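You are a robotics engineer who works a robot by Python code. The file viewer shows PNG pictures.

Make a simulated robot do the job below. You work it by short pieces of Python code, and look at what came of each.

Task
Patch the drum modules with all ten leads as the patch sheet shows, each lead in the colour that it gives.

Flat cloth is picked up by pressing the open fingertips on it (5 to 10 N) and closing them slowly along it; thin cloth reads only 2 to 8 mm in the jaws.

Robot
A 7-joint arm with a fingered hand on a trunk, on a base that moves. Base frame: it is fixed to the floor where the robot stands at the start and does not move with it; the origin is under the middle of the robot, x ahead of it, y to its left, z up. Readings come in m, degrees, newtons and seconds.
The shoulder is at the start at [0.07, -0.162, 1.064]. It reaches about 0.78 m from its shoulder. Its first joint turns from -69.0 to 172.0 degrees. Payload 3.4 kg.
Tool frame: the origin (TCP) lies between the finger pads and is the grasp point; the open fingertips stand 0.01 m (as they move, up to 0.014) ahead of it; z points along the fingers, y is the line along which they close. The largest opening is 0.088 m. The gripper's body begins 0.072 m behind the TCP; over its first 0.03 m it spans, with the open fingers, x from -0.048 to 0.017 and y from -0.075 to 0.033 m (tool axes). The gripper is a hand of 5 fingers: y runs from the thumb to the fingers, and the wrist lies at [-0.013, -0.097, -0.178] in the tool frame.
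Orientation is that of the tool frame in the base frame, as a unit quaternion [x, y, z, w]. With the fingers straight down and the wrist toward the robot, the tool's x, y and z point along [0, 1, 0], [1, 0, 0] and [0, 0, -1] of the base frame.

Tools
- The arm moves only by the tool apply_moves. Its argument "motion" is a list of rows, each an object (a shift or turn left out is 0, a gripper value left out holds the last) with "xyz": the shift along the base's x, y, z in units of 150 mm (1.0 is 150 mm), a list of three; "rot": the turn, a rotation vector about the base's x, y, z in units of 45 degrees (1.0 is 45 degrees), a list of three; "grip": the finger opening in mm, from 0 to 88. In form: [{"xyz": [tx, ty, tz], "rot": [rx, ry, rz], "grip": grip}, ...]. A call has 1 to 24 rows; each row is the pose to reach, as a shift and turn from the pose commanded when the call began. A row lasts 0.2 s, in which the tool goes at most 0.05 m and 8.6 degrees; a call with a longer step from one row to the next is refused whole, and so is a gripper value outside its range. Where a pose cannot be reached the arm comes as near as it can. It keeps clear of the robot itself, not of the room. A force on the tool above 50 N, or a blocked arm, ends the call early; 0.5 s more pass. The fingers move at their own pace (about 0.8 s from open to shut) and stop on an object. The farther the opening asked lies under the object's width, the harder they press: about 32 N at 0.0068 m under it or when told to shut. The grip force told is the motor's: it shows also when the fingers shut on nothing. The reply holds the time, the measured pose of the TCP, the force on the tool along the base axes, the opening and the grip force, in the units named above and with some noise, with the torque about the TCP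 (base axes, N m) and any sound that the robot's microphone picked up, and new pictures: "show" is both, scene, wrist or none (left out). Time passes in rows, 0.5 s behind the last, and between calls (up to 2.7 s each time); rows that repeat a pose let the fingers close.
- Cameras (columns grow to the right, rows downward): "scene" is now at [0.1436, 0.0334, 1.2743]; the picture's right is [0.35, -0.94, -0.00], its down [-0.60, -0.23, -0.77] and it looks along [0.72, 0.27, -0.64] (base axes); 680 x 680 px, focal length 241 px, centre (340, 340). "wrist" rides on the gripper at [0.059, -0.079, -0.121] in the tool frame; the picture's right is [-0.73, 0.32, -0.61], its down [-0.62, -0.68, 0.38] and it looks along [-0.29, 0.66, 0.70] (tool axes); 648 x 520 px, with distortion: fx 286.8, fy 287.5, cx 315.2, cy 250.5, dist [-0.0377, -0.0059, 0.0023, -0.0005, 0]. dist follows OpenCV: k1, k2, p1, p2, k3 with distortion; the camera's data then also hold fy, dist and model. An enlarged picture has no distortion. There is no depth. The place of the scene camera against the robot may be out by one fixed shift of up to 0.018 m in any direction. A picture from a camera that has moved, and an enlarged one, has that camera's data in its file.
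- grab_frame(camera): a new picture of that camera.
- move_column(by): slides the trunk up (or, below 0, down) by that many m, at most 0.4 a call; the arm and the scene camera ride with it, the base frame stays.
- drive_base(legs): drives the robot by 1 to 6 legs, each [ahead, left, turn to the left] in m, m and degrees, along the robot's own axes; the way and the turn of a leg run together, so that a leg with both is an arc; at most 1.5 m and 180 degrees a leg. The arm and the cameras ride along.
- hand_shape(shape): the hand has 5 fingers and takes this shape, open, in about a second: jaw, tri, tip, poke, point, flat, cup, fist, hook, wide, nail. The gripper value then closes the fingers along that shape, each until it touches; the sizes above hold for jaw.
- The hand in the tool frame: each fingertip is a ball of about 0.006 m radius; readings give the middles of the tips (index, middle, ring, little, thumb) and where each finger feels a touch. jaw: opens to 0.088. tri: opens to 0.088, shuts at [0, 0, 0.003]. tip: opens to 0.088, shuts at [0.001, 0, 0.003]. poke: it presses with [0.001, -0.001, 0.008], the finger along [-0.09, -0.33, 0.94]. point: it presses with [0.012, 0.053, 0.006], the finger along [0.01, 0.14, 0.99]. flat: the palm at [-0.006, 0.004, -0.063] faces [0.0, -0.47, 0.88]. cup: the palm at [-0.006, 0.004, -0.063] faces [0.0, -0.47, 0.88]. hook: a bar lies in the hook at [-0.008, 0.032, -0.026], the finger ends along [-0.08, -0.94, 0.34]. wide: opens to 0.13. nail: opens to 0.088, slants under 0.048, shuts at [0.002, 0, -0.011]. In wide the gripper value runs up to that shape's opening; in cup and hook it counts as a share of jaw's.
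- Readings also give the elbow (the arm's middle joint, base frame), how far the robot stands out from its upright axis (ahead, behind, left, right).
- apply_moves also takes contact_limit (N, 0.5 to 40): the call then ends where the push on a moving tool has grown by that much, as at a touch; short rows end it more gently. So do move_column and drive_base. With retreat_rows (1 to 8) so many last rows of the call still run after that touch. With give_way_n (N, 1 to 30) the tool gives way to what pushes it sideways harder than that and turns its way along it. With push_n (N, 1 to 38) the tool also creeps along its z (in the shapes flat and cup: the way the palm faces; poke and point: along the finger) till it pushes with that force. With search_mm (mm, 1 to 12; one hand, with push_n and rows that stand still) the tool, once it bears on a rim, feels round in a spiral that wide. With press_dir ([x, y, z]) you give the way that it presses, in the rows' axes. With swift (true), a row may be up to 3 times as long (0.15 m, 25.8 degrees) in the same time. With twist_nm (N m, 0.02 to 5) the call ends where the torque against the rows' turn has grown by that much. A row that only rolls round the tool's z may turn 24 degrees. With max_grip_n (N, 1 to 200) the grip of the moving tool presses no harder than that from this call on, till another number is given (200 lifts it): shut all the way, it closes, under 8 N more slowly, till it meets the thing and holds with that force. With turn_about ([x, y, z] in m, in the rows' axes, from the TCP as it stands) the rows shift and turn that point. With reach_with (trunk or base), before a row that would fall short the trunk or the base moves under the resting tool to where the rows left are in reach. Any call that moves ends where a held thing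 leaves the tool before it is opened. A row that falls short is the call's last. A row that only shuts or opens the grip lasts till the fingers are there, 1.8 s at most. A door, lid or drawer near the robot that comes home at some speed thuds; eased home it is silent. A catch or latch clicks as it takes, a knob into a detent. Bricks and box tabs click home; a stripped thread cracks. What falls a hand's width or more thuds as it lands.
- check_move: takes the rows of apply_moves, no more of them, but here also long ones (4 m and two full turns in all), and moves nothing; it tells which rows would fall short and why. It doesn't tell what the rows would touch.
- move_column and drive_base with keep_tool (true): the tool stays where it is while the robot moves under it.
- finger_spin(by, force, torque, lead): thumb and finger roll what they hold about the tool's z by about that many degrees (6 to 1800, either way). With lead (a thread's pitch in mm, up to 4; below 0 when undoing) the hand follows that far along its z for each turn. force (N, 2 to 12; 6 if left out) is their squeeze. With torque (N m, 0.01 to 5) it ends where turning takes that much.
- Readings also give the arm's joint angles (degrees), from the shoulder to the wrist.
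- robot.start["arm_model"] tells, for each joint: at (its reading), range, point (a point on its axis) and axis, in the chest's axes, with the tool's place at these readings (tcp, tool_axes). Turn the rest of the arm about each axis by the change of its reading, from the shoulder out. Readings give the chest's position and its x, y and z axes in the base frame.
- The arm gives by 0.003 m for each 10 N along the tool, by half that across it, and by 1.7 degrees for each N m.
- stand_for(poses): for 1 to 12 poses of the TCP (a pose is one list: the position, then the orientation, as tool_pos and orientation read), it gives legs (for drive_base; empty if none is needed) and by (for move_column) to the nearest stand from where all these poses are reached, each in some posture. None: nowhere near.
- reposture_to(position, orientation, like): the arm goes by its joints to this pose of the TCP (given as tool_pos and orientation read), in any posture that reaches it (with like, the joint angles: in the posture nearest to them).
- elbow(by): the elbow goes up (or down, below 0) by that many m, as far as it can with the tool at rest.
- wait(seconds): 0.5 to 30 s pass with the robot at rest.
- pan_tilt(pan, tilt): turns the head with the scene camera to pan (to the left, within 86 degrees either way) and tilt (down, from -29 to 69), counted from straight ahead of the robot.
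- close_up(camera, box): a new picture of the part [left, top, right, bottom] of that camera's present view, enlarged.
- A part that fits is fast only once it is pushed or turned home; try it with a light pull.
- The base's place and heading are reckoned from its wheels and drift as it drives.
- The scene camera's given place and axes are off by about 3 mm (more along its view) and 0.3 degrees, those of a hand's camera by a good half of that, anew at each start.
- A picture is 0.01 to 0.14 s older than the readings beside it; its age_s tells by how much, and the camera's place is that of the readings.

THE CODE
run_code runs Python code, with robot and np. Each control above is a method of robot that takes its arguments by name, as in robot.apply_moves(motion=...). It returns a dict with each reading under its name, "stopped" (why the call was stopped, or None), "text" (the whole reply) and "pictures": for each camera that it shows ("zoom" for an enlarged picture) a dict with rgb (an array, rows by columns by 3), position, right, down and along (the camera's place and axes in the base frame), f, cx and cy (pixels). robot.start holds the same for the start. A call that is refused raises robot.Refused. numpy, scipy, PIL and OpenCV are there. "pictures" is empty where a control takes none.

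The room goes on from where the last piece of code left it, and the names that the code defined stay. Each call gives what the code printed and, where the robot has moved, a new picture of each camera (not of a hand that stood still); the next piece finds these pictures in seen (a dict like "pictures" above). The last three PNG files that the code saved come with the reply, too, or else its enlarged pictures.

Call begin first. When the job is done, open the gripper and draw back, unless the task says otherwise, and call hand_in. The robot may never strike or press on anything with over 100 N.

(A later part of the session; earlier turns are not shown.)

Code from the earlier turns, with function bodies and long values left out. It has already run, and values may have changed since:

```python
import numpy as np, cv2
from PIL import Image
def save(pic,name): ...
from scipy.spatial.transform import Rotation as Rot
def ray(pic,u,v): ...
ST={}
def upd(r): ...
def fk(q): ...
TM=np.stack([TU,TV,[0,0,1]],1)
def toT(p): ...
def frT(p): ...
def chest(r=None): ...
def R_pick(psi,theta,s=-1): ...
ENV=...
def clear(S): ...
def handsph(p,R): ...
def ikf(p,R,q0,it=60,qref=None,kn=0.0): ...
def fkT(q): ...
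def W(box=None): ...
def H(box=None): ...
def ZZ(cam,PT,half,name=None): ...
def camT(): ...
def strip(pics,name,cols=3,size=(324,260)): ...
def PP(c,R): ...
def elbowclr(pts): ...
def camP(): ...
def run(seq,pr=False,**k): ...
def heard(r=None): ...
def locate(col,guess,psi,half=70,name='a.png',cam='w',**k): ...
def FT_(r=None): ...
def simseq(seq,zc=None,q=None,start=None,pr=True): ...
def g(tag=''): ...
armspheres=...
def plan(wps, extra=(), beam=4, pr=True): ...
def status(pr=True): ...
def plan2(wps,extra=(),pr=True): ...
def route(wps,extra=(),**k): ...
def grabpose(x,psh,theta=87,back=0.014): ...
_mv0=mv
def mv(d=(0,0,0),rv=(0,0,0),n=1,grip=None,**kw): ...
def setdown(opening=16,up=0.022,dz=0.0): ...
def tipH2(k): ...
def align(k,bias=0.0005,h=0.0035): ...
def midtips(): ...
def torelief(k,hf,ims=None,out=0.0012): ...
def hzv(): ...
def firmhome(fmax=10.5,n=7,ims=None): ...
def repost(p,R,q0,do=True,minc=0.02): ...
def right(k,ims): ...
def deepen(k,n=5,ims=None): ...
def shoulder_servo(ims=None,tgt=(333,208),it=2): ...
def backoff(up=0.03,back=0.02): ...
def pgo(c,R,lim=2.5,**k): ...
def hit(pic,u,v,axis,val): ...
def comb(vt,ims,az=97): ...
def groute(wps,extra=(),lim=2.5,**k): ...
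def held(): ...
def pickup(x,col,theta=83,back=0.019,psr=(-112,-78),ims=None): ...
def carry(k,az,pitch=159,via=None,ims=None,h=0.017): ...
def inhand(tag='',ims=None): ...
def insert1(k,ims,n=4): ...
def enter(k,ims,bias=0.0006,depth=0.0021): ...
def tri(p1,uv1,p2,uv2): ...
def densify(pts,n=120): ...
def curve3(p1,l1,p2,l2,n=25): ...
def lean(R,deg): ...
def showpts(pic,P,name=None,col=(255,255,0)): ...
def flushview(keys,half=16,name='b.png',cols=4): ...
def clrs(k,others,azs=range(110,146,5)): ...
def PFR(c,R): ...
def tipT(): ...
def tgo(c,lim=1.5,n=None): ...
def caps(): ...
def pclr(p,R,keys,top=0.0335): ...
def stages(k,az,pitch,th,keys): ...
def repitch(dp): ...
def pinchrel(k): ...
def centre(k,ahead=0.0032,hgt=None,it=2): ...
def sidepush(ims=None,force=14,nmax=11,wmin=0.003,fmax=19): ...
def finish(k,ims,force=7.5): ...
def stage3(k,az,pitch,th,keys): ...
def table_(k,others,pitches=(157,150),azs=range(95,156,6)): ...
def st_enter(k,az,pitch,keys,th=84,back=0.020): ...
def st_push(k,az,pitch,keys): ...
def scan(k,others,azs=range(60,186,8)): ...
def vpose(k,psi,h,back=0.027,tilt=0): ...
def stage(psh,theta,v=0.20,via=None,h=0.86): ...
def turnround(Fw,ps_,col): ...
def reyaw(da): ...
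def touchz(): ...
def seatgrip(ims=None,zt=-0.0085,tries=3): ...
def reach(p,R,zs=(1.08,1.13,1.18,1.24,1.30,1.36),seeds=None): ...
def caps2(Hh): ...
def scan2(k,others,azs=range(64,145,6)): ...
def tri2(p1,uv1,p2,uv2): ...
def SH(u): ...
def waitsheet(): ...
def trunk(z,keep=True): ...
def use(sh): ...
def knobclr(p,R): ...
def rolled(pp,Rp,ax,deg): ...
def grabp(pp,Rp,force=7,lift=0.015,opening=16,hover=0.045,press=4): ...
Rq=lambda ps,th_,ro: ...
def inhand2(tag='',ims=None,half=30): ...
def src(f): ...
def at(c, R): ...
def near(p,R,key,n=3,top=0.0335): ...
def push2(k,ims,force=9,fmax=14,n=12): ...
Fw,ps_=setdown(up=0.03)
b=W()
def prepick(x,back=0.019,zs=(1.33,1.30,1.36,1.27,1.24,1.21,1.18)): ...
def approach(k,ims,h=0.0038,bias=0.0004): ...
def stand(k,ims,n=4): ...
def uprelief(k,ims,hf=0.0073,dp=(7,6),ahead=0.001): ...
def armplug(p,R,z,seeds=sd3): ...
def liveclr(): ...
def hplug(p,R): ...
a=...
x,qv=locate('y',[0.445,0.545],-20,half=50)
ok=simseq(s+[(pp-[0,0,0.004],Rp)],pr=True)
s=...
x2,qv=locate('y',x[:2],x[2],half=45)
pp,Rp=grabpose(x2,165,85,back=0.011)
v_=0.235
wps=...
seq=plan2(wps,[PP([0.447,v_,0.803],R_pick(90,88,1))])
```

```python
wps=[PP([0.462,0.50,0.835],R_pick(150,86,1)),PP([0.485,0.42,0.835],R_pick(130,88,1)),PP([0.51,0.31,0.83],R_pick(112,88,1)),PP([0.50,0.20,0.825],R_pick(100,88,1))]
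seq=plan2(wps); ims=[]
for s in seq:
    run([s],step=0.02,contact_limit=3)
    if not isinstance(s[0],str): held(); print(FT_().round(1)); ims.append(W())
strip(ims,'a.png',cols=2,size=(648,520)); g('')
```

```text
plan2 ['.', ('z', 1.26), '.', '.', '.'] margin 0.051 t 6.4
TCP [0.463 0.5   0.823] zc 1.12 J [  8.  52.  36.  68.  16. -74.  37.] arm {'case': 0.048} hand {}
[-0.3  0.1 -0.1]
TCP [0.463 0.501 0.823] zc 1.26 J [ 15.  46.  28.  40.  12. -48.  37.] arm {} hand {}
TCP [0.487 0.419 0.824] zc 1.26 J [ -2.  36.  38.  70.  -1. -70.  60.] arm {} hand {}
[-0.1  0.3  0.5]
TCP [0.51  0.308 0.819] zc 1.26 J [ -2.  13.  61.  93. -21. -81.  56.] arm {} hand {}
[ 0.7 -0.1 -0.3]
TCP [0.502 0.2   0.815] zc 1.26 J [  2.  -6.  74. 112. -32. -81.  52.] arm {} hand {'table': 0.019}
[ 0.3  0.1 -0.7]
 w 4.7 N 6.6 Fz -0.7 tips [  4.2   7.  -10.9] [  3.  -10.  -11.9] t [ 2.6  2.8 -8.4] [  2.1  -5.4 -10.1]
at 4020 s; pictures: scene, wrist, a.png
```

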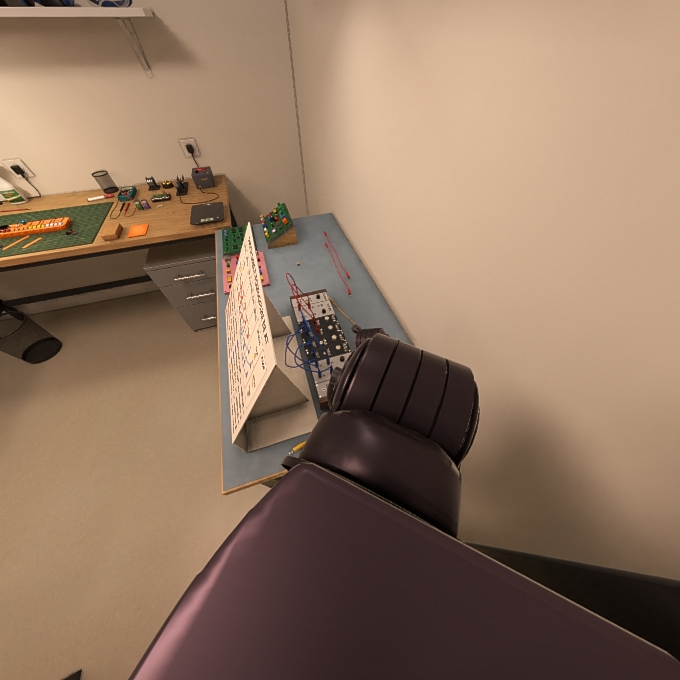

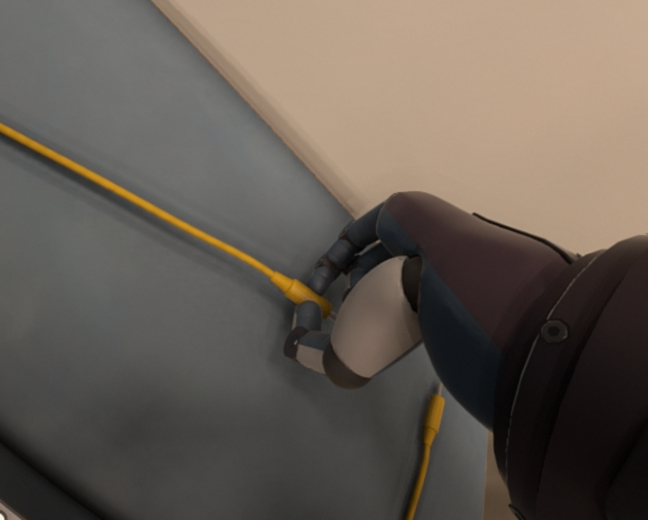

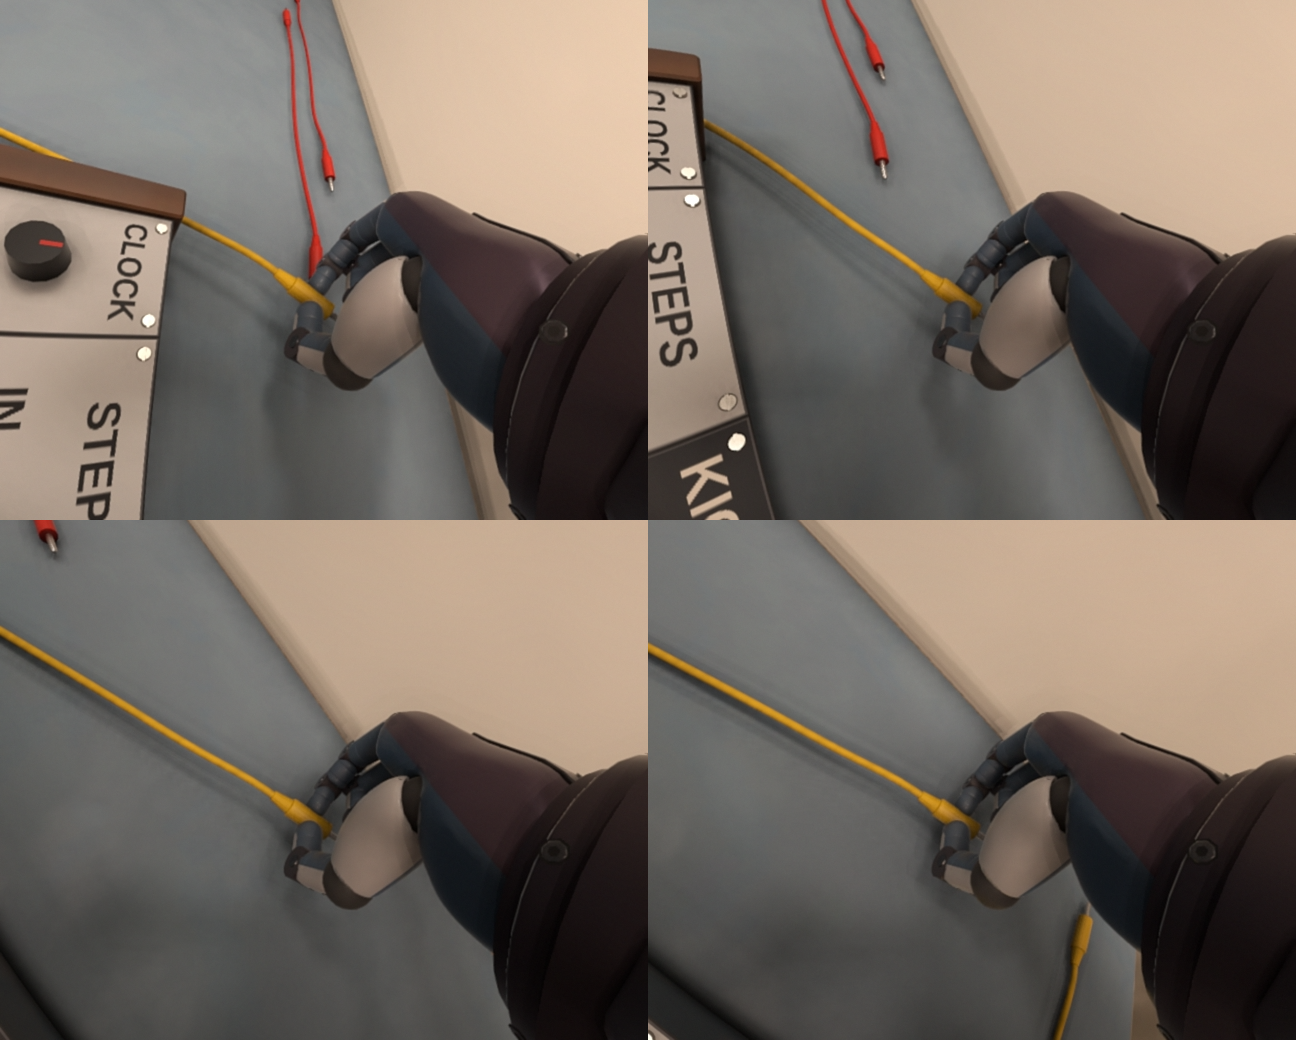

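```python
route([PP([0.54,0.135,0.825],R_pick(105,88,1))],step=0.02,contact_limit=3); held(); save(ZZ('h',[0.45,0.48,0.81],60),'h.png')
v_=0.165
route([PP([0.447,v_,0.82],R_pick(90,88,1))],[PP([0.447,v_,0.803],R_pick(90,88,1))],step=0.02); held(); a=W()
Fw,ps_=setdown(up=0.03); print(Fw,ps_); b=W(); strip([a,b],'a.png',cols=2,size=(648,520))
```

```text
plan2 ['.'] margin 0.093 t 0.3
TCP [0.542 0.132 0.814] zc 1.26 J [-14. -11.  75. 118. -16. -78.  50.] arm {} hand {'table': 0.018}
plan2 ['.'] margin 0.068 t 0.5
HALT
t 4030.1 pos [0.8288, 0.0837, 0.8086] q [0.649, 0.76, 0.01, -0.013] F [-0.9, -0.6, 0.4] T [-0.02, 0.0, 0.01] grip 0.0049 7.1 stop None J [52.6, -7.3, 125.4, 117.6, -41.2, -42.4, 8.8]
  EXTRA ['touch: [[0.0044, 0.003, -0.0097], -, -, -, [0.003, -0.0064, -0.0106]]', 'stops so far: 1, the hardest at 54 N']
TCP [0.464 0.158 0.809] zc 1.26 J [ 53.  -7. 125. 118. -41. -42.   9.] arm {'sheet': -0.068} hand {'table': 0.013}
Traceback (most recent call last):
  File "code561", line 3, in <module>
    route([PP([0.447,v_,0.82],R_pick(90,88,1))],[PP([0.447,v_,0.803],R_pick(90,88,1))],step=0.02); held(); a=W()
    ~~~~~^^^^^^^^^^^^^^^^^^^^^^^^^^^^^^^^^^^^^^^^^^^^^^^^^^^^^^^^^^^^^^^^^^^^^^^^^^^^^^^^^^^^^^^^
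  File "code227", line 28, in route
    run(seq,**k)
    ~~~^^^^^^^^^
  File "code112", line 30, in run
    else: goT(p,R,**k)
          ~~~^^^^^^^^^
RuntimeError: halt
at 4030 s; pictures: scene, wrist, h.png
```

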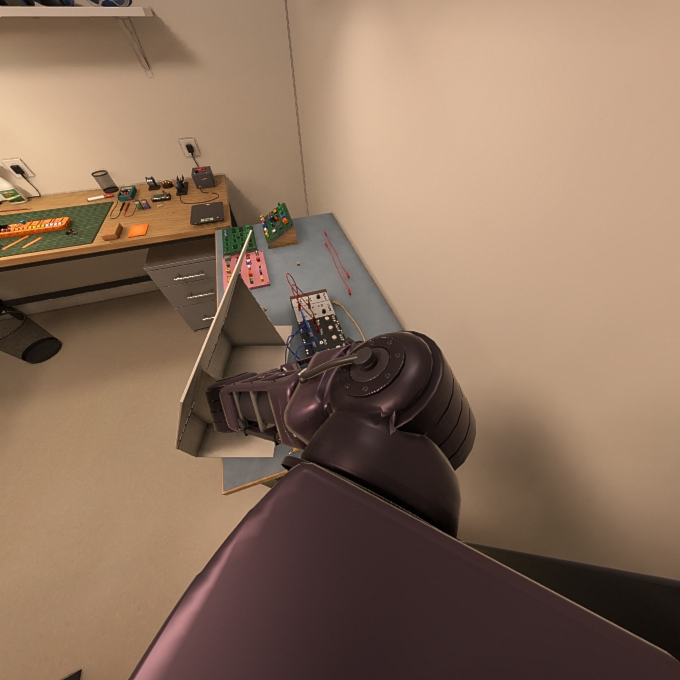

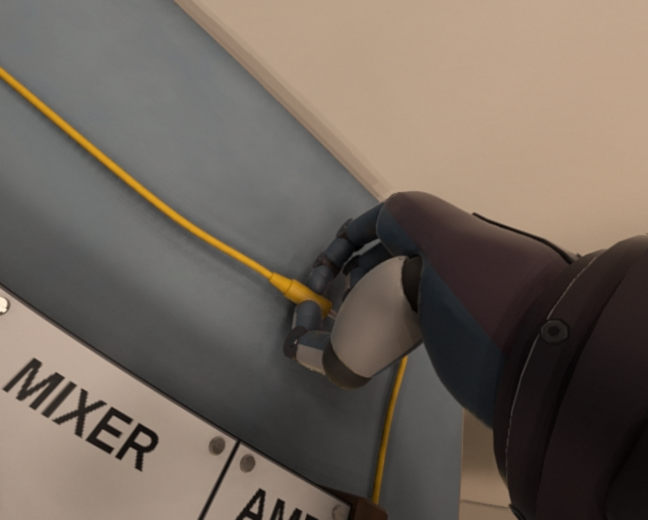

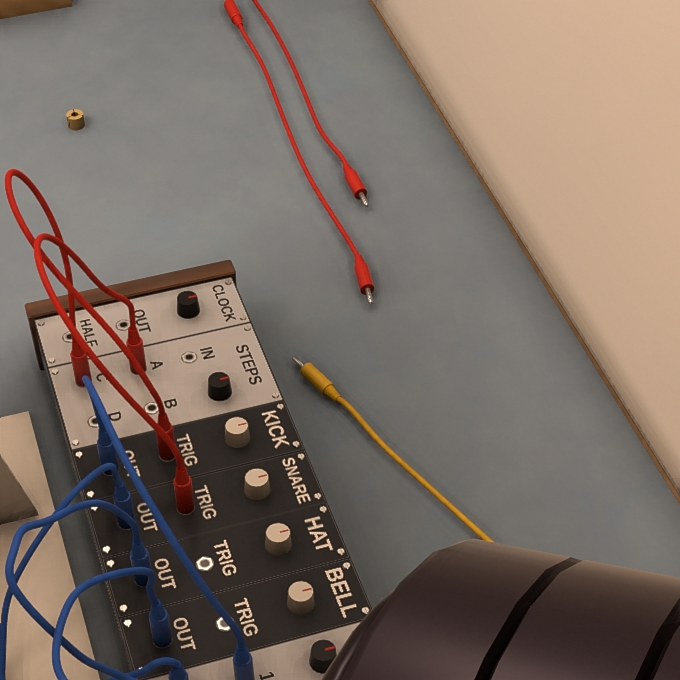

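```python
print(ST['r']['text'][:900]); print(toT(ST['r']['elbow']), ENV)
h=H([150,200,400,450+50]); save(h,'h.png'); h2=H([160,330,330,500]); save(h2,'h2.png')
print(toT(h['position']))
```

```text
clock: 4030.1
tool_pos: [0.8288, 0.0837, 0.8086]
orientation: [0.649, 0.76, 0.01, -0.013]
force: [-0.9, -0.6, 0.4]
wrist_torque: [-0.02, 0.0, 0.01]
grip_width: 0.0049
grasp_force: 7.1
shape: nail
fingertips: [[0.0042, 0.007, -0.0109], [-0.0074, -0.0015, -0.0495], [-0.0202, -0.0041, -0.0556], [-0.0313, -0.0055, -0.0589], [0.003, -0.01, -0.0119]]
touch: [[0.0044, 0.003, -0.0097], -, -, -, [0.003, -0.0064, -0.0106]]
joint angles: [52.6, -7.3, 125.4, 117.6, -41.2, -42.4, 8.8]
elbow: [0.5001, -0.034, 1.0594]
trunk travel left (down, up): [-0.745, 0.195]
robot x, y, heading: [0.6596, -0.3302, 143.2]
stands out: [0.384, 0.261, 0.261, 0.478]
chest position: [0.6554, -0.3304, 1.2577]
chest axes: [[-0.8012, 0.5985, -0.0003], [-0.5985, -0.8012, 0.0017], [0.0008, 0.0015, 1.0]]
head pan, tilt: [-64.9, 53.3]
stops so far: 1, the hardest at 54 N
[0.1258 0.0727 1.0594] {'wall': ([0.615, -2, 0], [2, 3, 3]), 'table': ([0, 0, 0], [0.62, 1.19, 0.8]), 'case': ([0.26, 0.118, 0.8], [0.397, 0.537, 0.846]), 'sheet': ([0.05, 0.07, 0.8], [0.165, 0.5, 1.15]), 'lamp': ([0.3, 0, 1.69], [0.62, 1.3, 1.9])}
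[ 0.2444 -0.1265  1.4465]
at 4030 s; pictures: h.png, h2.png
```

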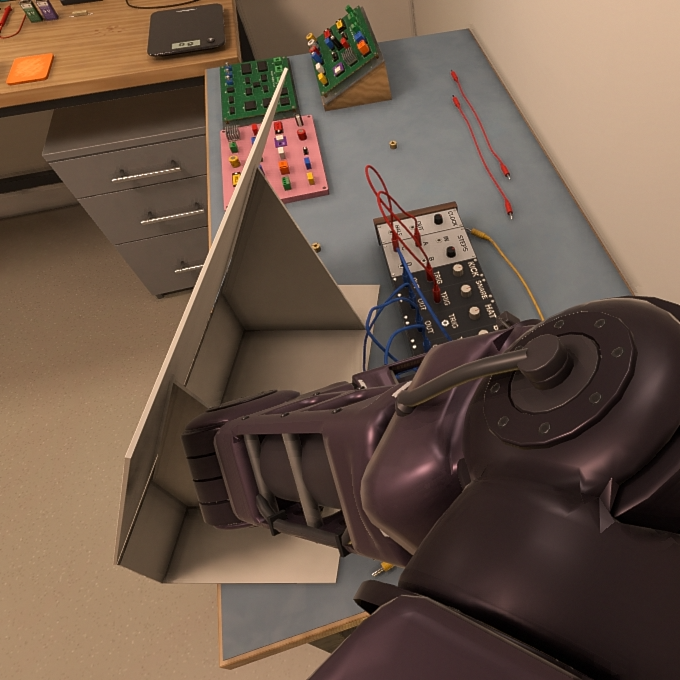

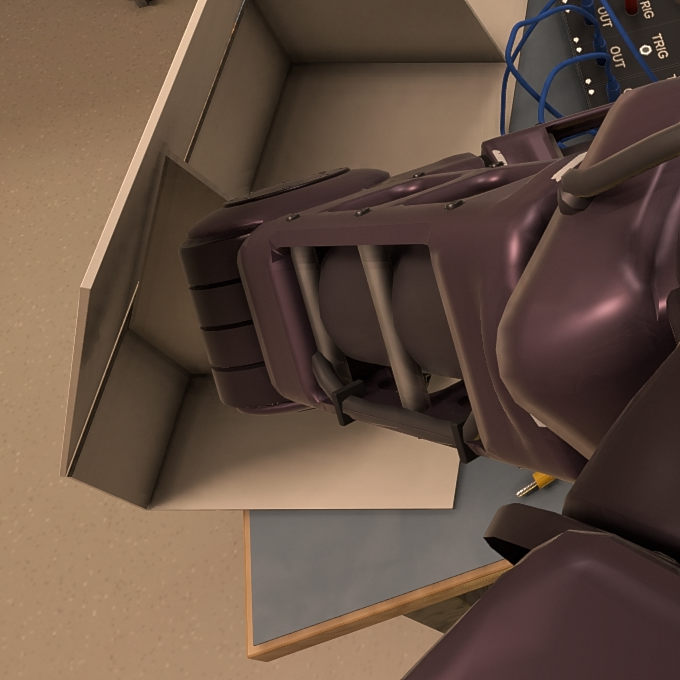

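```python
q=ST['r']['joint angles']; pts=fkT(q)[2]; print(pts.round(3))
Sh,El,Wr=pts[1],pts[3],pts[5]; ax=(Wr-Sh)/np.linalg.norm(Wr-Sh)
for a in (-60,-40,-20,-10,0,10,20): print(a,(Sh+Rot.from_rotvec(ax*a,degrees=True).apply(El-Sh)).round(3))
def onz(pic,uv,z):
    o,d=ray(pic,*uv); t=(z-o[2])/d[2]; return toT(o+t*d)
full=H(); 
print('now plate: near+u',onz(h2,(453,508),0.802).round(3),'near-u',onz(h2,(148,508),0.802).round(3),'far+u',onz(h,(380,285),0.802).round(3),'table corner',onz(h2,(253,645),0.80).round(3))
print('old plate near+u',onz(full,(318,427),0.802).round(3),'near-u',onz(full,(245,447),0.802).round(3),'far+u',onz(full,(289,316),0.802).round(3))
print(list(robot.start['pictures']))
```

```text
[[ 0.264 -0.122  1.258]
 [ 0.308 -0.073  1.258]
 [ 0.246 -0.032  1.202]
 [ 0.123  0.074  1.057]
 [ 0.197  0.105  1.019]
 [ 0.369  0.134  0.986]
 [ 0.402  0.138  0.942]]
-60 [ 0.238 -0.092  0.956]
-40 [ 0.178 -0.046  0.977]
-20 [0.138 0.012 1.012]
-10 [0.127 0.043 1.034]
0 [0.123 0.074 1.057]
10 [0.126 0.105 1.081]
20 [0.135 0.135 1.105]
now plate: near+u [0.122 0.036 0.802] near-u [-0.057  0.091  0.802] far+u [0.244 0.435 0.802] table corner [ 0.003 -0.002  0.8  ]
old plate near+u [0.244 0.073 0.802] near-u [0.057 0.08  0.802] far+u [0.24  0.484 0.802]
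['scene', 'wrist']
at 4030 s; pictures: none, as the robot has not moved
```

```python
OLD=dict(n=np.array([0.244,0.073]),f=np.array([0.240,0.484]),w=0.187)
ims=[]
for i in range(3):
    r=upd(robot.elbow(by=-0.022)); e=toT(r['elbow']); print(e.round(3),r['joint angles'],r['stopped'],heard()); ims.append(H([150,280,380,510]))
    if e[1]>0.07: break
strip(ims,'a.png',cols=3,size=(432,432))
```

```text
[0.125 0.044 1.034] [45.9, -11.5, 118.3, 117.6, -43.6, -48.5, 18.1] None []
[0.137 0.013 1.013] [38.9, -14.6, 110.8, 117.6, -44.7, -54.6, 26.0] None []
[0.137 0.011 1.011] [38.9, -14.6, 110.8, 117.6, -44.6, -54.5, 26.0] None []
at 4033 s; pictures: scene, wrist, a.png
```

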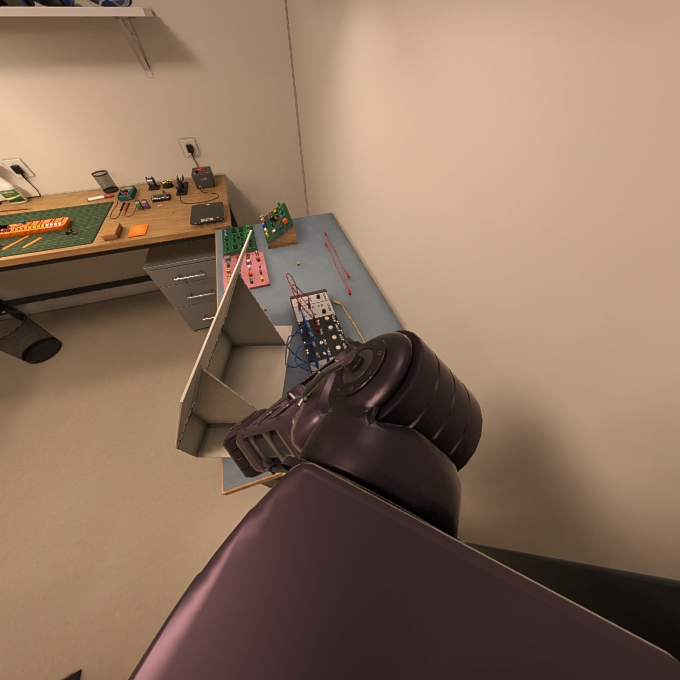

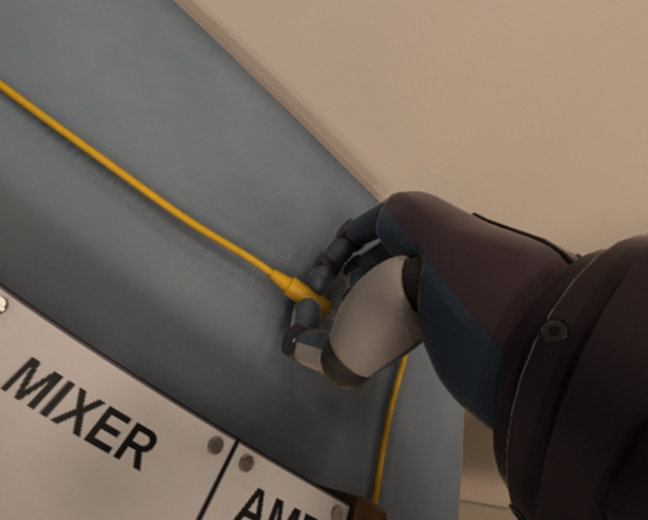

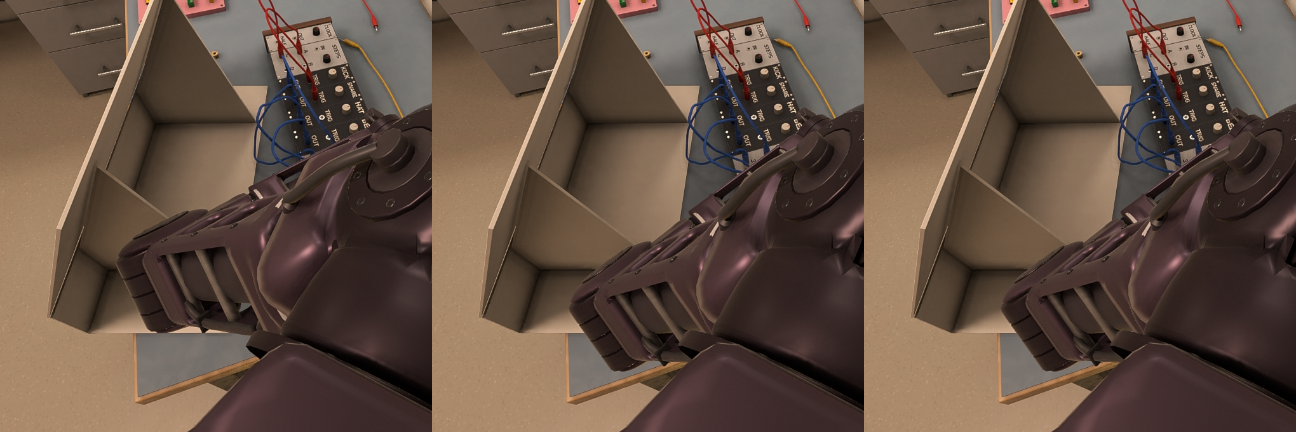

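```python
def eb(): 
    r=ST['r']; e=toT(r['elbow']); print('elbow',e.round(3),np.round(r['joint angles']),round(r['chest position'][2],3),r['stopped'],heard()); return e
for i in range(5):
    e0=eb(); r=upd(robot.move_column(by=0.03,keep_tool=True)); e=eb()
    if e[0]<e0[0]-0.01 or e[1]>0.05 and e[0]<0.17: print('wrong way'); break
    r=upd(robot.elbow(by=-0.02))
eb(); status(); g('')
```

```text
elbow [0.137 0.011 1.011] [ 39. -15. 111. 118. -45. -54.  26.] 1.258 None []
elbow [0.143 0.008 1.038] [ 37. -15. 112. 112. -45. -50.  30.] 1.288 None []
elbow [ 0.147 -0.005  1.035] [ 34. -15. 109. 111. -45. -52.  33.] 1.289 None []
elbow [ 0.157 -0.007  1.056] [ 33. -15. 110. 104. -46. -48.  37.] 1.319 None []
elbow [ 0.157 -0.007  1.056] [ 33. -15. 110. 105. -46. -48.  37.] 1.319 None []
elbow [ 0.166 -0.006  1.078] [ 32. -13. 112.  98. -48. -43.  41.] 1.347 None []
elbow [ 0.166 -0.006  1.078] [ 32. -13. 112.  98. -48. -43.  41.] 1.347 None []
elbow [ 0.177 -0.006  1.107] [ 30. -11. 113.  89. -51. -38.  46.] 1.377 None []
elbow [ 0.189 -0.021  1.098] [ 26. -13. 107.  89. -50. -42.  51.] 1.378 None []
elbow [ 0.2   -0.015  1.125] [ 24. -10. 108.  80. -55. -37.  58.] 1.409 None []
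elbow [ 0.233 -0.059  1.107] [ 12. -12.  89.  80. -50. -48.  71.] 1.409 None []
TCP [0.466 0.158 0.809] zc 1.41 J [ 12. -12.  89.  80. -50. -48.  71.] arm {} hand {'table': 0.013}
 w 4.1 N 6.7 Fz 0.1 tips [  3.2   7.4 -10.6] [  1.8 -10.2 -11.6] t [ 1.6  3.  -9.7] [ 2.2 -5.4 -8.9]
at 4042 s; pictures: scene, wrist
```

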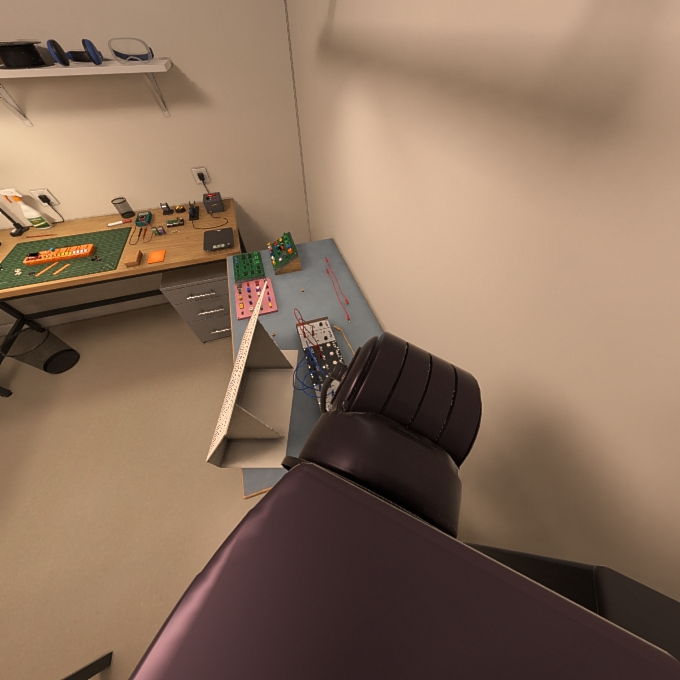

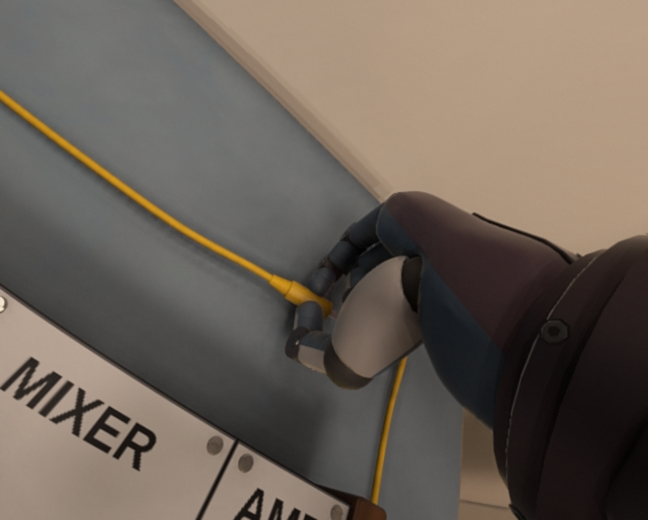

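```python
SH(0.165); c=camP(); print(c)
for t in (0.5,1.0):
    tg=c+(np.array([0.447,0.178,0.82])-c)*t; r=mv(tg-camP(),n=2); eb()
Fw,ps_=setdown(up=0.03); eb(); print(Fw,ps_); YF=(Fw.copy(),ps_)
h1=H([190,270,330,490]); save(h1,'h.png'); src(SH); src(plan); 
```

```text
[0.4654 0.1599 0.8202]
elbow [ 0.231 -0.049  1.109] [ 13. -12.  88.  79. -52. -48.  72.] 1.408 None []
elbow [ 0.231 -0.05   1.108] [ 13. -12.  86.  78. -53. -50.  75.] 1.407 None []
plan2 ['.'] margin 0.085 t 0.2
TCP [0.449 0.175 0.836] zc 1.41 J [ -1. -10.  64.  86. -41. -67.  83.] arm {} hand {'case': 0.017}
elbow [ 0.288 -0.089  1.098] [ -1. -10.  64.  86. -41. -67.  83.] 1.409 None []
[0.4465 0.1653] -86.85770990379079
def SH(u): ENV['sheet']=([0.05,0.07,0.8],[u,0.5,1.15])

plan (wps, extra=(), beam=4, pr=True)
at 4050 s; pictures: scene, wrist, h.png
```

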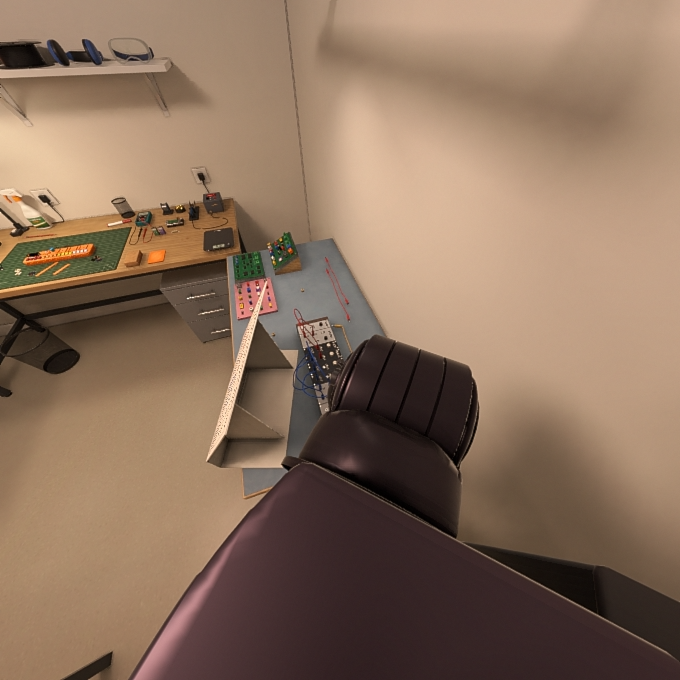

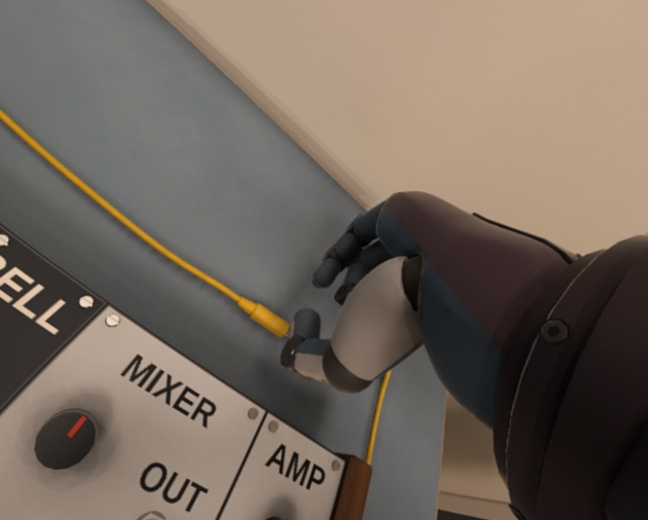

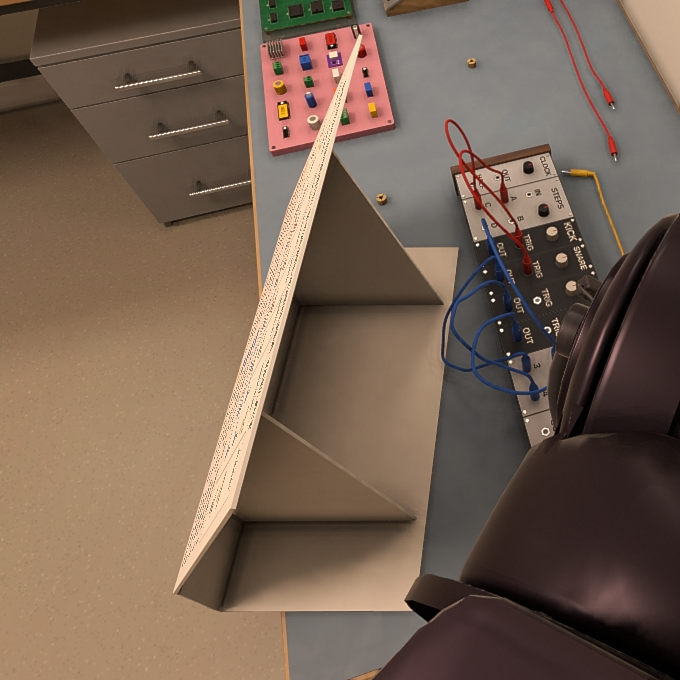

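```python
for n,uv in (('far+u',(459,248)),('near-u',(222,610)),('finfoot',(414,518)),('finwall',(243,521)),('farfinfoot',(443,303)),('edge',(421,575))): print(n,onz(h1,uv,0.803).round(4))
for n,a,b in (('finapex',(263,412),(168,155)),('topnear',(233,511),(84,290)),('botnear',(177,594),(65,475))):
    p,e=tri2(h1,a,h2,b); print(n,p.round(4),round(e,4))
p,e=tri2(h1,(360,36),h,(288,68)); print('topfar',p.round(4),e)
print('old top near',tri2(full,(276,366),h1,(233,511))[0] if False else onz(full,(276,366),1.13).round(3),'old top far',onz(full,(249,223),1.13).round(3))
```

```text
far+u [0.2436 0.4337 0.803 ]
near-u [-0.0549  0.0903  0.803 ]
finfoot [0.1341 0.1198 0.803 ]
finwall [-0.0331  0.1685  0.803 ]
farfinfoot [0.209  0.3597 0.803 ]
edge [0.1319 0.0645 0.803 ]
finapex [0.0872 0.1265 1.1038] 0.0017
topnear [0.0842 0.0463 1.1519] 0.0008
botnear [-0.056   0.0892  0.8961] 0.0008
topfar [0.2057 0.4459 1.1491] 0.0032203260567143757
old top near [0.206 0.078 1.13 ] old top far [0.2   0.519 1.13 ]
at 4050 s; pictures: none, as the robot has not moved
```

```python
STN=dict(N=np.array([0.1225,0.0358]),a=-17.2); STO=dict(N=np.array([0.244,0.073]),a=0.5)
def sfr(S): t=np.radians(S['a']); return np.array([np.cos(t),np.sin(t),0]),np.array([-np.sin(t),np.cos(t),0])
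def spt(S,w,l,z): ew,el=sfr(S); return np.r_[S['N'],0]+ew*w+el*l+[0,0,z]
def standpts(S,fin=True):
    P=[]
    for l in np.arange(0,0.418,0.01):
        for t in np.linspace(0,1,30): P.append(spt(S,-0.186+0.147*t,l,0.896+0.256*t))
        for z in np.arange(0.8,0.9,0.012): P.append(spt(S,-0.186,l,z))
    if fin:
        for l in (0.081,0.336):
            for z in np.arange(0.803,1.11,0.01):
                w1=-0.013-0.047*(z-0.803)/0.3; w0=-0.186+max(0,z-0.896)*0.574
                for w in np.arange(w0,w1+0.004,0.008): P.append(spt(S,w,l,z))
    return np.array(P)
from scipy.spatial import cKDTree
def sclr(S,Sp,fin=True): return round(float((cKDTree(standpts(S,fin)).query(Sp[:,:3])[0]-Sp[:,3]).min()),3)
def finpose(S,z=0.90,th_=45,dep=0.016,skew_=0):
    return PP(spt(S,-0.013-0.047*(z-0.803)/0.3-dep,0.081,z),R_pick(180+S['a']+skew_,th_,1))
C_,c_=chest()
def iks(p,R,zc,seeds):
    out=[]
    for q0 in seeds:
        c2=np.r_[c_[:2],zc]; q,e,ea=ikf(C_.T@(np.array(frT(p))-c2),C_.T@(TM@R.as_matrix()),q0,it=60)
        if e<0.001 and ea<0.7: out.append((np.round(q),np.array([toT(x) for x in fk(q)[2]@C_.T+c2])))
    return out
seeds=[[-1,-10,64,86,-41,-67,83],[20,10,30,90,20,-50,10],[40,10,0,90,40,-40,0],[-20,20,30,90,40,-50,0],[0,20,-10,90,60,-50,0]]
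for S in (STN,STO):
    for th_ in (45,60):
        p,R=finpose(S,0.90,th_); print('pose',p.round(3),th_,'hand-stand',sclr(S,handsph(p,R),False),'plug',round(hplug(p,R),3),'knob',round(knobclr(p,R),3))
        for q,pts in iks(p,R,1.44,seeds): print('   ',q,'elbow',pts[3].round(3),'wrist',pts[5].round(3),sclr(S,armspheres(pts)))
print(robot.start['arm_model'] if False else [j['range'] for j in robot.start['arm_model']['joints']] if 'joints' in robot.start['arm_model'] else list(robot.start['arm_model']))
```

```text
pose [0.098 0.129 0.891] 45 hand-stand 0.075 plug 0.12 knob 0.171
    [-21. -19.  19.  88. -28.  -7.  77.] elbow [ 0.307 -0.193  1.154] wrist [ 0.198 -0.004  1.008] 0.126
    [-19. -23.  24.  88.  11.  -6.  34.] elbow [ 0.288 -0.2    1.157] wrist [ 0.198 -0.004  1.008] 0.126
    [-19. -22.  24.  88.   6.  -6.  39.] elbow [ 0.291 -0.199  1.157] wrist [ 0.198 -0.004  1.008] 0.126
    [-19. -23.  25.  88.  15.  -6.  28.] elbow [ 0.286 -0.2    1.158] wrist [ 0.198 -0.004  1.008] 0.126
    [-19. -23.  25.  88.  15.  -6.  28.] elbow [ 0.286 -0.2    1.158] wrist [ 0.198 -0.004  1.008] 0.126
pose [0.101 0.128 0.889] 60 hand-stand 0.042 plug 0.128 knob 0.18
    [-19. -18.  13.  93. -40. -28.  80.] elbow [ 0.304 -0.188  1.152] wrist [0.168 0.006 1.037] 0.104
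    [-18. -23.  19.  93. -35. -24.  69.] elbow [ 0.28  -0.199  1.158] wrist [0.168 0.006 1.037] 0.104
    [-18. -23.  19.  93. -35. -25.  70.] elbow [ 0.282 -0.198  1.157] wrist [0.168 0.006 1.037] 0.104
    [-18. -23.  19.  93. -35. -24.  69.] elbow [ 0.28  -0.199  1.158] wrist [0.168 0.006 1.037] 0.104
    [-18. -23.  19.  93. -35. -24.  69.] elbow [ 0.281 -0.198  1.157] wrist [0.168 0.006 1.037] 0.104
pose [0.193 0.154 0.891] 45 hand-stand 0.075 plug 0.028 knob 0.079
    [-31.  16.   3.  87.  33.  -2.  43.] elbow [ 0.462 -0.098  1.171] wrist [0.328 0.058 1.008] 0.126
    [-28.   1.  21.  87.  76. -18. -16.] elbow [ 0.41  -0.143  1.155] wrist [0.328 0.058 1.008] 0.126
    [-31.  14.   6.  87.  62.  -4.  12.] elbow [ 0.457 -0.105  1.168] wrist [0.328 0.058 1.008] 0.126
    [-28.   1.  21.  87.  77. -18. -16.] elbow [ 0.411 -0.142  1.155] wrist [0.328 0.058 1.008] 0.126
    [-31.  13.   7.  87.  67.  -5.   6.] elbow [ 0.454 -0.108  1.167] wrist [0.328 0.058 1.008] 0.126
pose [0.195 0.154 0.889] 60 hand-stand 0.042 plug 0.044 knob 0.098
    [-29.   2.  15.  96.  14. -23.  39.] elbow [ 0.416 -0.143  1.157] wrist [0.296 0.058 1.037] 0.104
    [-24. -10.  30.  96.  32. -30.   4.] elbow [ 0.355 -0.172  1.149] wrist [0.296 0.058 1.037] 0.104
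    [-26.  -5.  23.  96.  26. -26.  18.] elbow [ 0.384 -0.161  1.152] wrist [0.296 0.058 1.037] 0.104
    [-25.  -9.  28.  96.  30. -28.   9.] elbow [ 0.365 -0.169  1.15 ] wrist [0.296 0.058 1.037] 0.104
    [-28.  -2.  20.  96.  21. -24.  27.] elbow [ 0.398 -0.154  1.154] wrist [0.296 0.058 1.037] 0.104
['at', 'range', 'point', 'axis', 'slides', 'tcp', 'tool_axes']
at 4050 s; pictures: none, as the robot has not moved
```

```python
print(np.round(robot.start['arm_model']['range']))
from scipy.optimize import least_squares
RG=np.array(robot.start['arm_model']['range'],float)
def ikel(p,R,zc,el,q0):
    c2=np.r_[c_[:2],zc]; pB=C_.T@(np.array(frT(p))-c2); RB_=C_.T@(TM@R.as_matrix()); eB=C_.T@(np.array(frT(el))-c2)
    def res(q):
        o=fk(q); return np.r_[(o[0]-pB)*1000,Rot.from_matrix(o[1]@RB_.T).as_rotvec(degrees=True)*3,(o[2][3]-eB)*3]
    s=least_squares(res,np.clip(q0,RG[:,0]+2,RG[:,1]-2),bounds=(RG[:,0]+1,RG[:,1]-1)); r=res(s.x)
    return s.x,np.linalg.norm(r[:3]),np.array([toT(x) for x in fk(s.x)[2]@C_.T+c2])
o=fk(ST['r']['joint angles']); print(type(o[0]),np.shape(o[1]))
for S,sk in ((STN,14),(STO,0)):
    for th_ in (40,50):
        p,R=finpose(S,0.91,th_,skew_=sk)
        for el in ([0.45,0.0,1.2],[0.42,0.08,1.25]):
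            q,e,pts=ikel(p,R,1.42,el,[0,30,-20,90,40,-30,30]); print(sk,th_,np.round(q),round(e,2),'elbow',pts[3].round(3),'wrist',pts[5].round(3),sclr(S,armspheres(pts)),clear(armspheres(pts))['wall'],'hand',sclr(S,handsph(p,R),False),round(hplug(p,R),3))
```

```text
[[ -66.  170.]
 [ -23.  147.]
 [-147.  147.]
 [   2.  144.]
 [-164.  164.]
 [ -81.   81.]
 [-172.  172.]]
<class 'numpy.ndarray'> (3, 3)
14 40 [-15.  34. -41.  94. -59. -40. 163.] 0.0 elbow [0.449 0.011 1.156] wrist [0.234 0.023 1.006] 0.131 0.098 hand 0.096 0.116
14 40 [ -6.  40. -56.  94. -56. -49. 171.] 0.0 elbow [0.439 0.053 1.168] wrist [0.234 0.023 1.006] 0.131 0.108 hand 0.096 0.116
14 50 [-14.  33. -39.  99. -42. -47. 141.] 0.0 elbow [0.446 0.012 1.155] wrist [0.216 0.024 1.028] 0.121 0.101 hand 0.075 0.121
14 50 [  9.  45. -75.  99. -38. -62. 164.] 0.0 elbow [0.411 0.101 1.185] wrist [0.216 0.024 1.028] 0.121 0.136 hand 0.075 0.121
0 40 [-29.  41. -26.  93. 101.  26.   3.] 0.0 elbow [0.509 0.003 1.195] wrist [0.336 0.058 1.006] 0.132 0.038 hand 0.08 0.032
0 40 [  6.  57. -85.  93. 117.  57.  19.] 0.0 elbow [0.457 0.122 1.23 ] wrist [0.336 0.058 1.006] 0.132 0.09 hand 0.08 0.032
0 50 [-30.  40. -23.  99. -49. -29. 148.] 0.0 elbow [0.511 0.001 1.196] wrist [0.317 0.058 1.028] 0.121 0.036 hand 0.057 0.042
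0 50 [-11.  55. -57.  99. -52. -47. 171.] 0.0 elbow [0.489 0.088 1.225] wrist [0.317 0.058 1.028] 0.121 0.058 hand 0.057 0.042
at 4050 s; pictures: none, as the robot has not moved
```

```python
for S,sk in ((STN,14),(STO,-3)):
    p,R=finpose(S,0.91,62,skew_=sk)
    for el in ([0.40,-0.10,1.15],[0.43,-0.05,1.15]):
        q,e,pts=ikel(p,R,1.43,el,[-20,15,0,90,0,-30,60]); print(sk,np.round(q),round(e,2),'elbow',pts[3].round(3),'wrist',pts[5].round(3),sclr(S,armspheres(pts)),'hand',sclr(S,handsph(p,R),False),round(hplug(p,R),3),round(knobclr(p,R),3))
ENV['sheet']=([-0.06,0.3,0.8],[0.0,0.5,1.15])
def creep(p,R,step=0.015,astep=5,lim=None,S=None,pr=False,umin=0.25):
    p0,R0=camT(); d=np.array(p)-p0; rv=(R*R0.inv()).as_rotvec(degrees=True); n=int(max(1,np.ceil(max(np.linalg.norm(d)/step,np.linalg.norm(rv)/astep))))
    for i in range(n):
        r=_mv0(d/n,rv/n,1,None,**({'contact_limit':lim} if lim else {})); e=toT(r['elbow']); J=r['joint angles']
        if pr: print(e.round(3),np.round(J),FT_().round(1))
        if r['stopped'] or e[0]<umin or J[1]<-11 or elbowclr(fkT(J)[2])<0.015: print('creep stop',i,n); eb(); return False
    eb(); return True
ok=creep(*PP([0.45,0.20,0.89],R_pick(110,85,1))) and creep(*PP([0.44,0.20,0.92],R_pick(177,75,1)))
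```

```text
14 [-22.   9. -11. 100. -29. -42.  91.] 0.0 elbow [ 0.403 -0.1    1.135] wrist [0.188 0.025 1.05 ] 0.104 hand 0.05 0.13 0.187
14 [-18.  20. -24. 100. -31. -49. 108.] 0.0 elbow [ 0.423 -0.047  1.143] wrist [0.188 0.025 1.05 ] 0.104 hand 0.05 0.13 0.187
-3 [-31.   6.  10. 103.  -4. -29.  61.] 0.0 elbow [ 0.433 -0.137  1.153] wrist [0.285 0.053 1.05 ] 0.088 hand 0.028 0.051 0.105
-3 [-32.  21.  -5. 103. -21. -33.  94.] 0.0 elbow [ 0.477 -0.08   1.169] wrist [0.285 0.053 1.05 ] 0.088 hand 0.028 0.051 0.105
elbow [ 0.362 -0.12   1.106] [-17.  -3.  47.  98. -26. -70.  81.] 1.41 None []
creep stop 9 14
elbow [ 0.536 -0.118  1.202] [-49.  20.  27. 103.   4. -37.  74.] 1.409 None []
at 4060 s; pictures: scene, wrist
```

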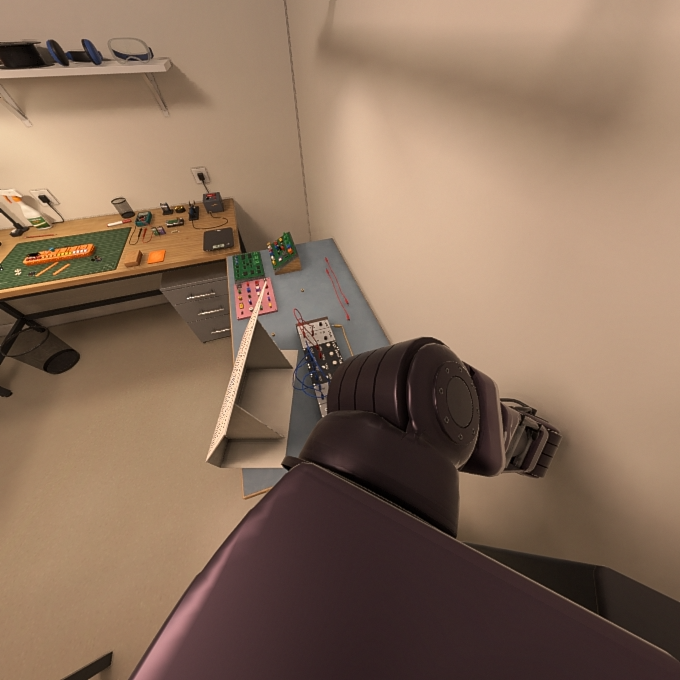

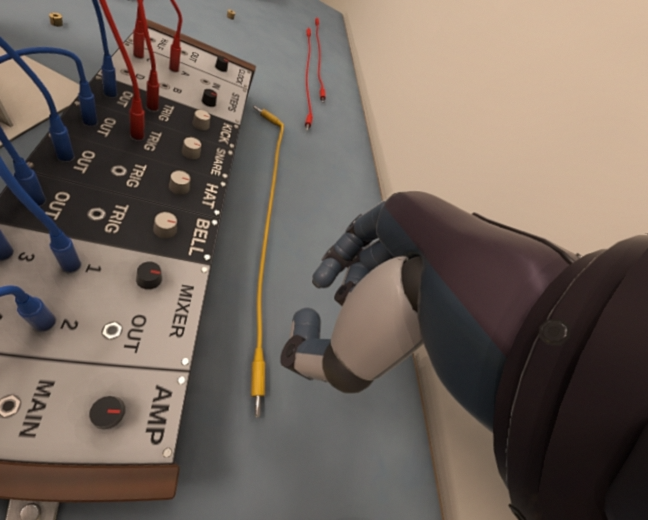

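```python
upd(robot.elbow(by=-0.03)); eb()
ok=creep(*PP([0.33,0.125,0.93],R_pick(172,66,1)),lim=3)
if ok: ok=creep(*PP([0.20,0.115,0.92],R_pick(177,62,1)),lim=3)
print(ok,camP(),FT_().round(1)); save(W(),'w.png')
```

```text
elbow [ 0.505 -0.14   1.178] [-44.  13.  34. 103.  11. -38.  56.] 1.409 None []
elbow [ 0.492 -0.196  1.193] [-50.   4.  23. 115.  11. -27.  51.] 1.409 None []
elbow [ 0.439 -0.175  1.146] [-38.   2.   8. 114.  -9. -33.  62.] 1.409 None []
True [0.197  0.1167 0.9187] [-0.2 -0.5 -0.1]
at 4081 s; pictures: scene, wrist, w.png
```

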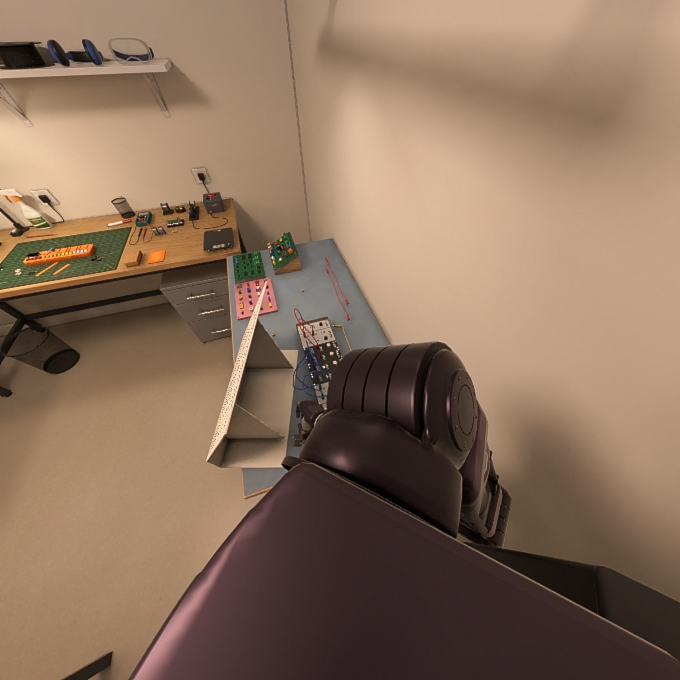

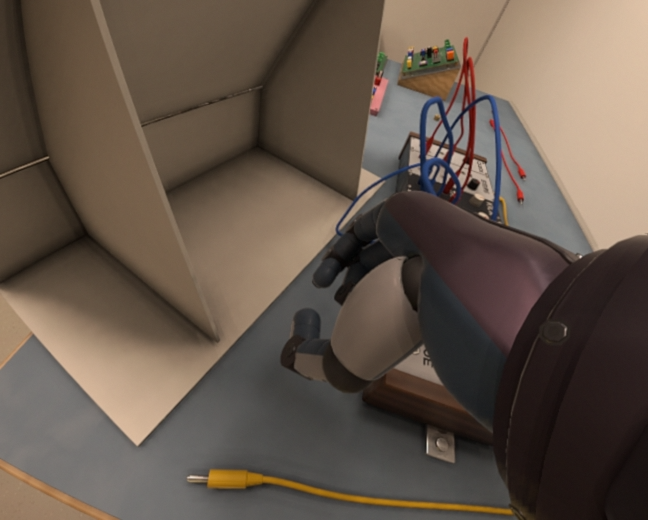

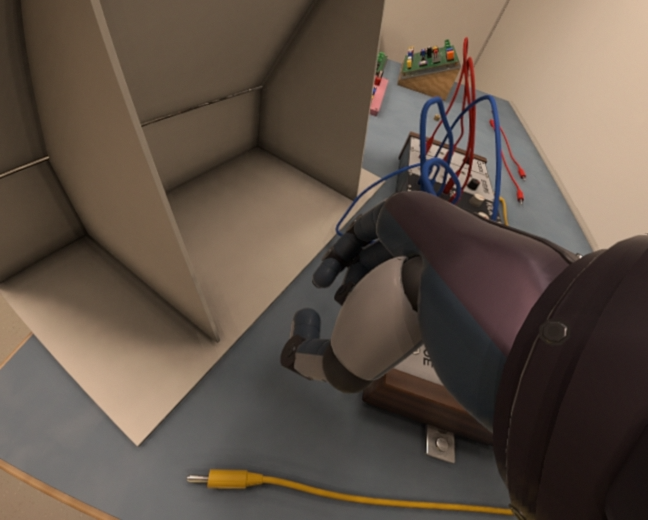

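```python
w=W()
print('foot',onz(w,(217,341),0.803).round(4),'corner',onz(w,(138,445),0.803).round(4),'near-u',onz(w,(0,287),0.803).round(4),'finwall',onz(w,(84,236),0.803).round(4),'Y1 tip',onz(w,(187,479),0.804).round(3))
ew,el=sfr(STN); foot=onz(w,(217,341),0.803)
for uv in ((155,180),(97,0)):
    o,d=ray(w,*uv); oT=toT(o); dT=toT(o+d)-oT; t=((foot-oT)@el)/(dT@el); P_=oT+t*dT; print(P_.round(4),'w rel foot',round((P_-foot)@ew,4))
Image.fromarray(showpts(w,[spt(STN,-0.013-0.047*(z-0.803)/0.3,0.083,z) for z in np.arange(0.803,1.05,0.02)]+[spt(STN,0,0,0.803)])).save('a.png')
```

```text
foot [0.1342 0.119  0.803 ] corner [0.1211 0.0373 0.803 ] near-u [-0.0515  0.0925  0.803 ] finwall [-0.0332  0.1651  0.803 ] Y1 tip [0.16  0.031 0.804]
[0.1065 0.1276 0.9487] w rel foot -0.029
[0.0968 0.1306 1.0156] w rel foot -0.0391
at 4081 s; pictures: a.png
```

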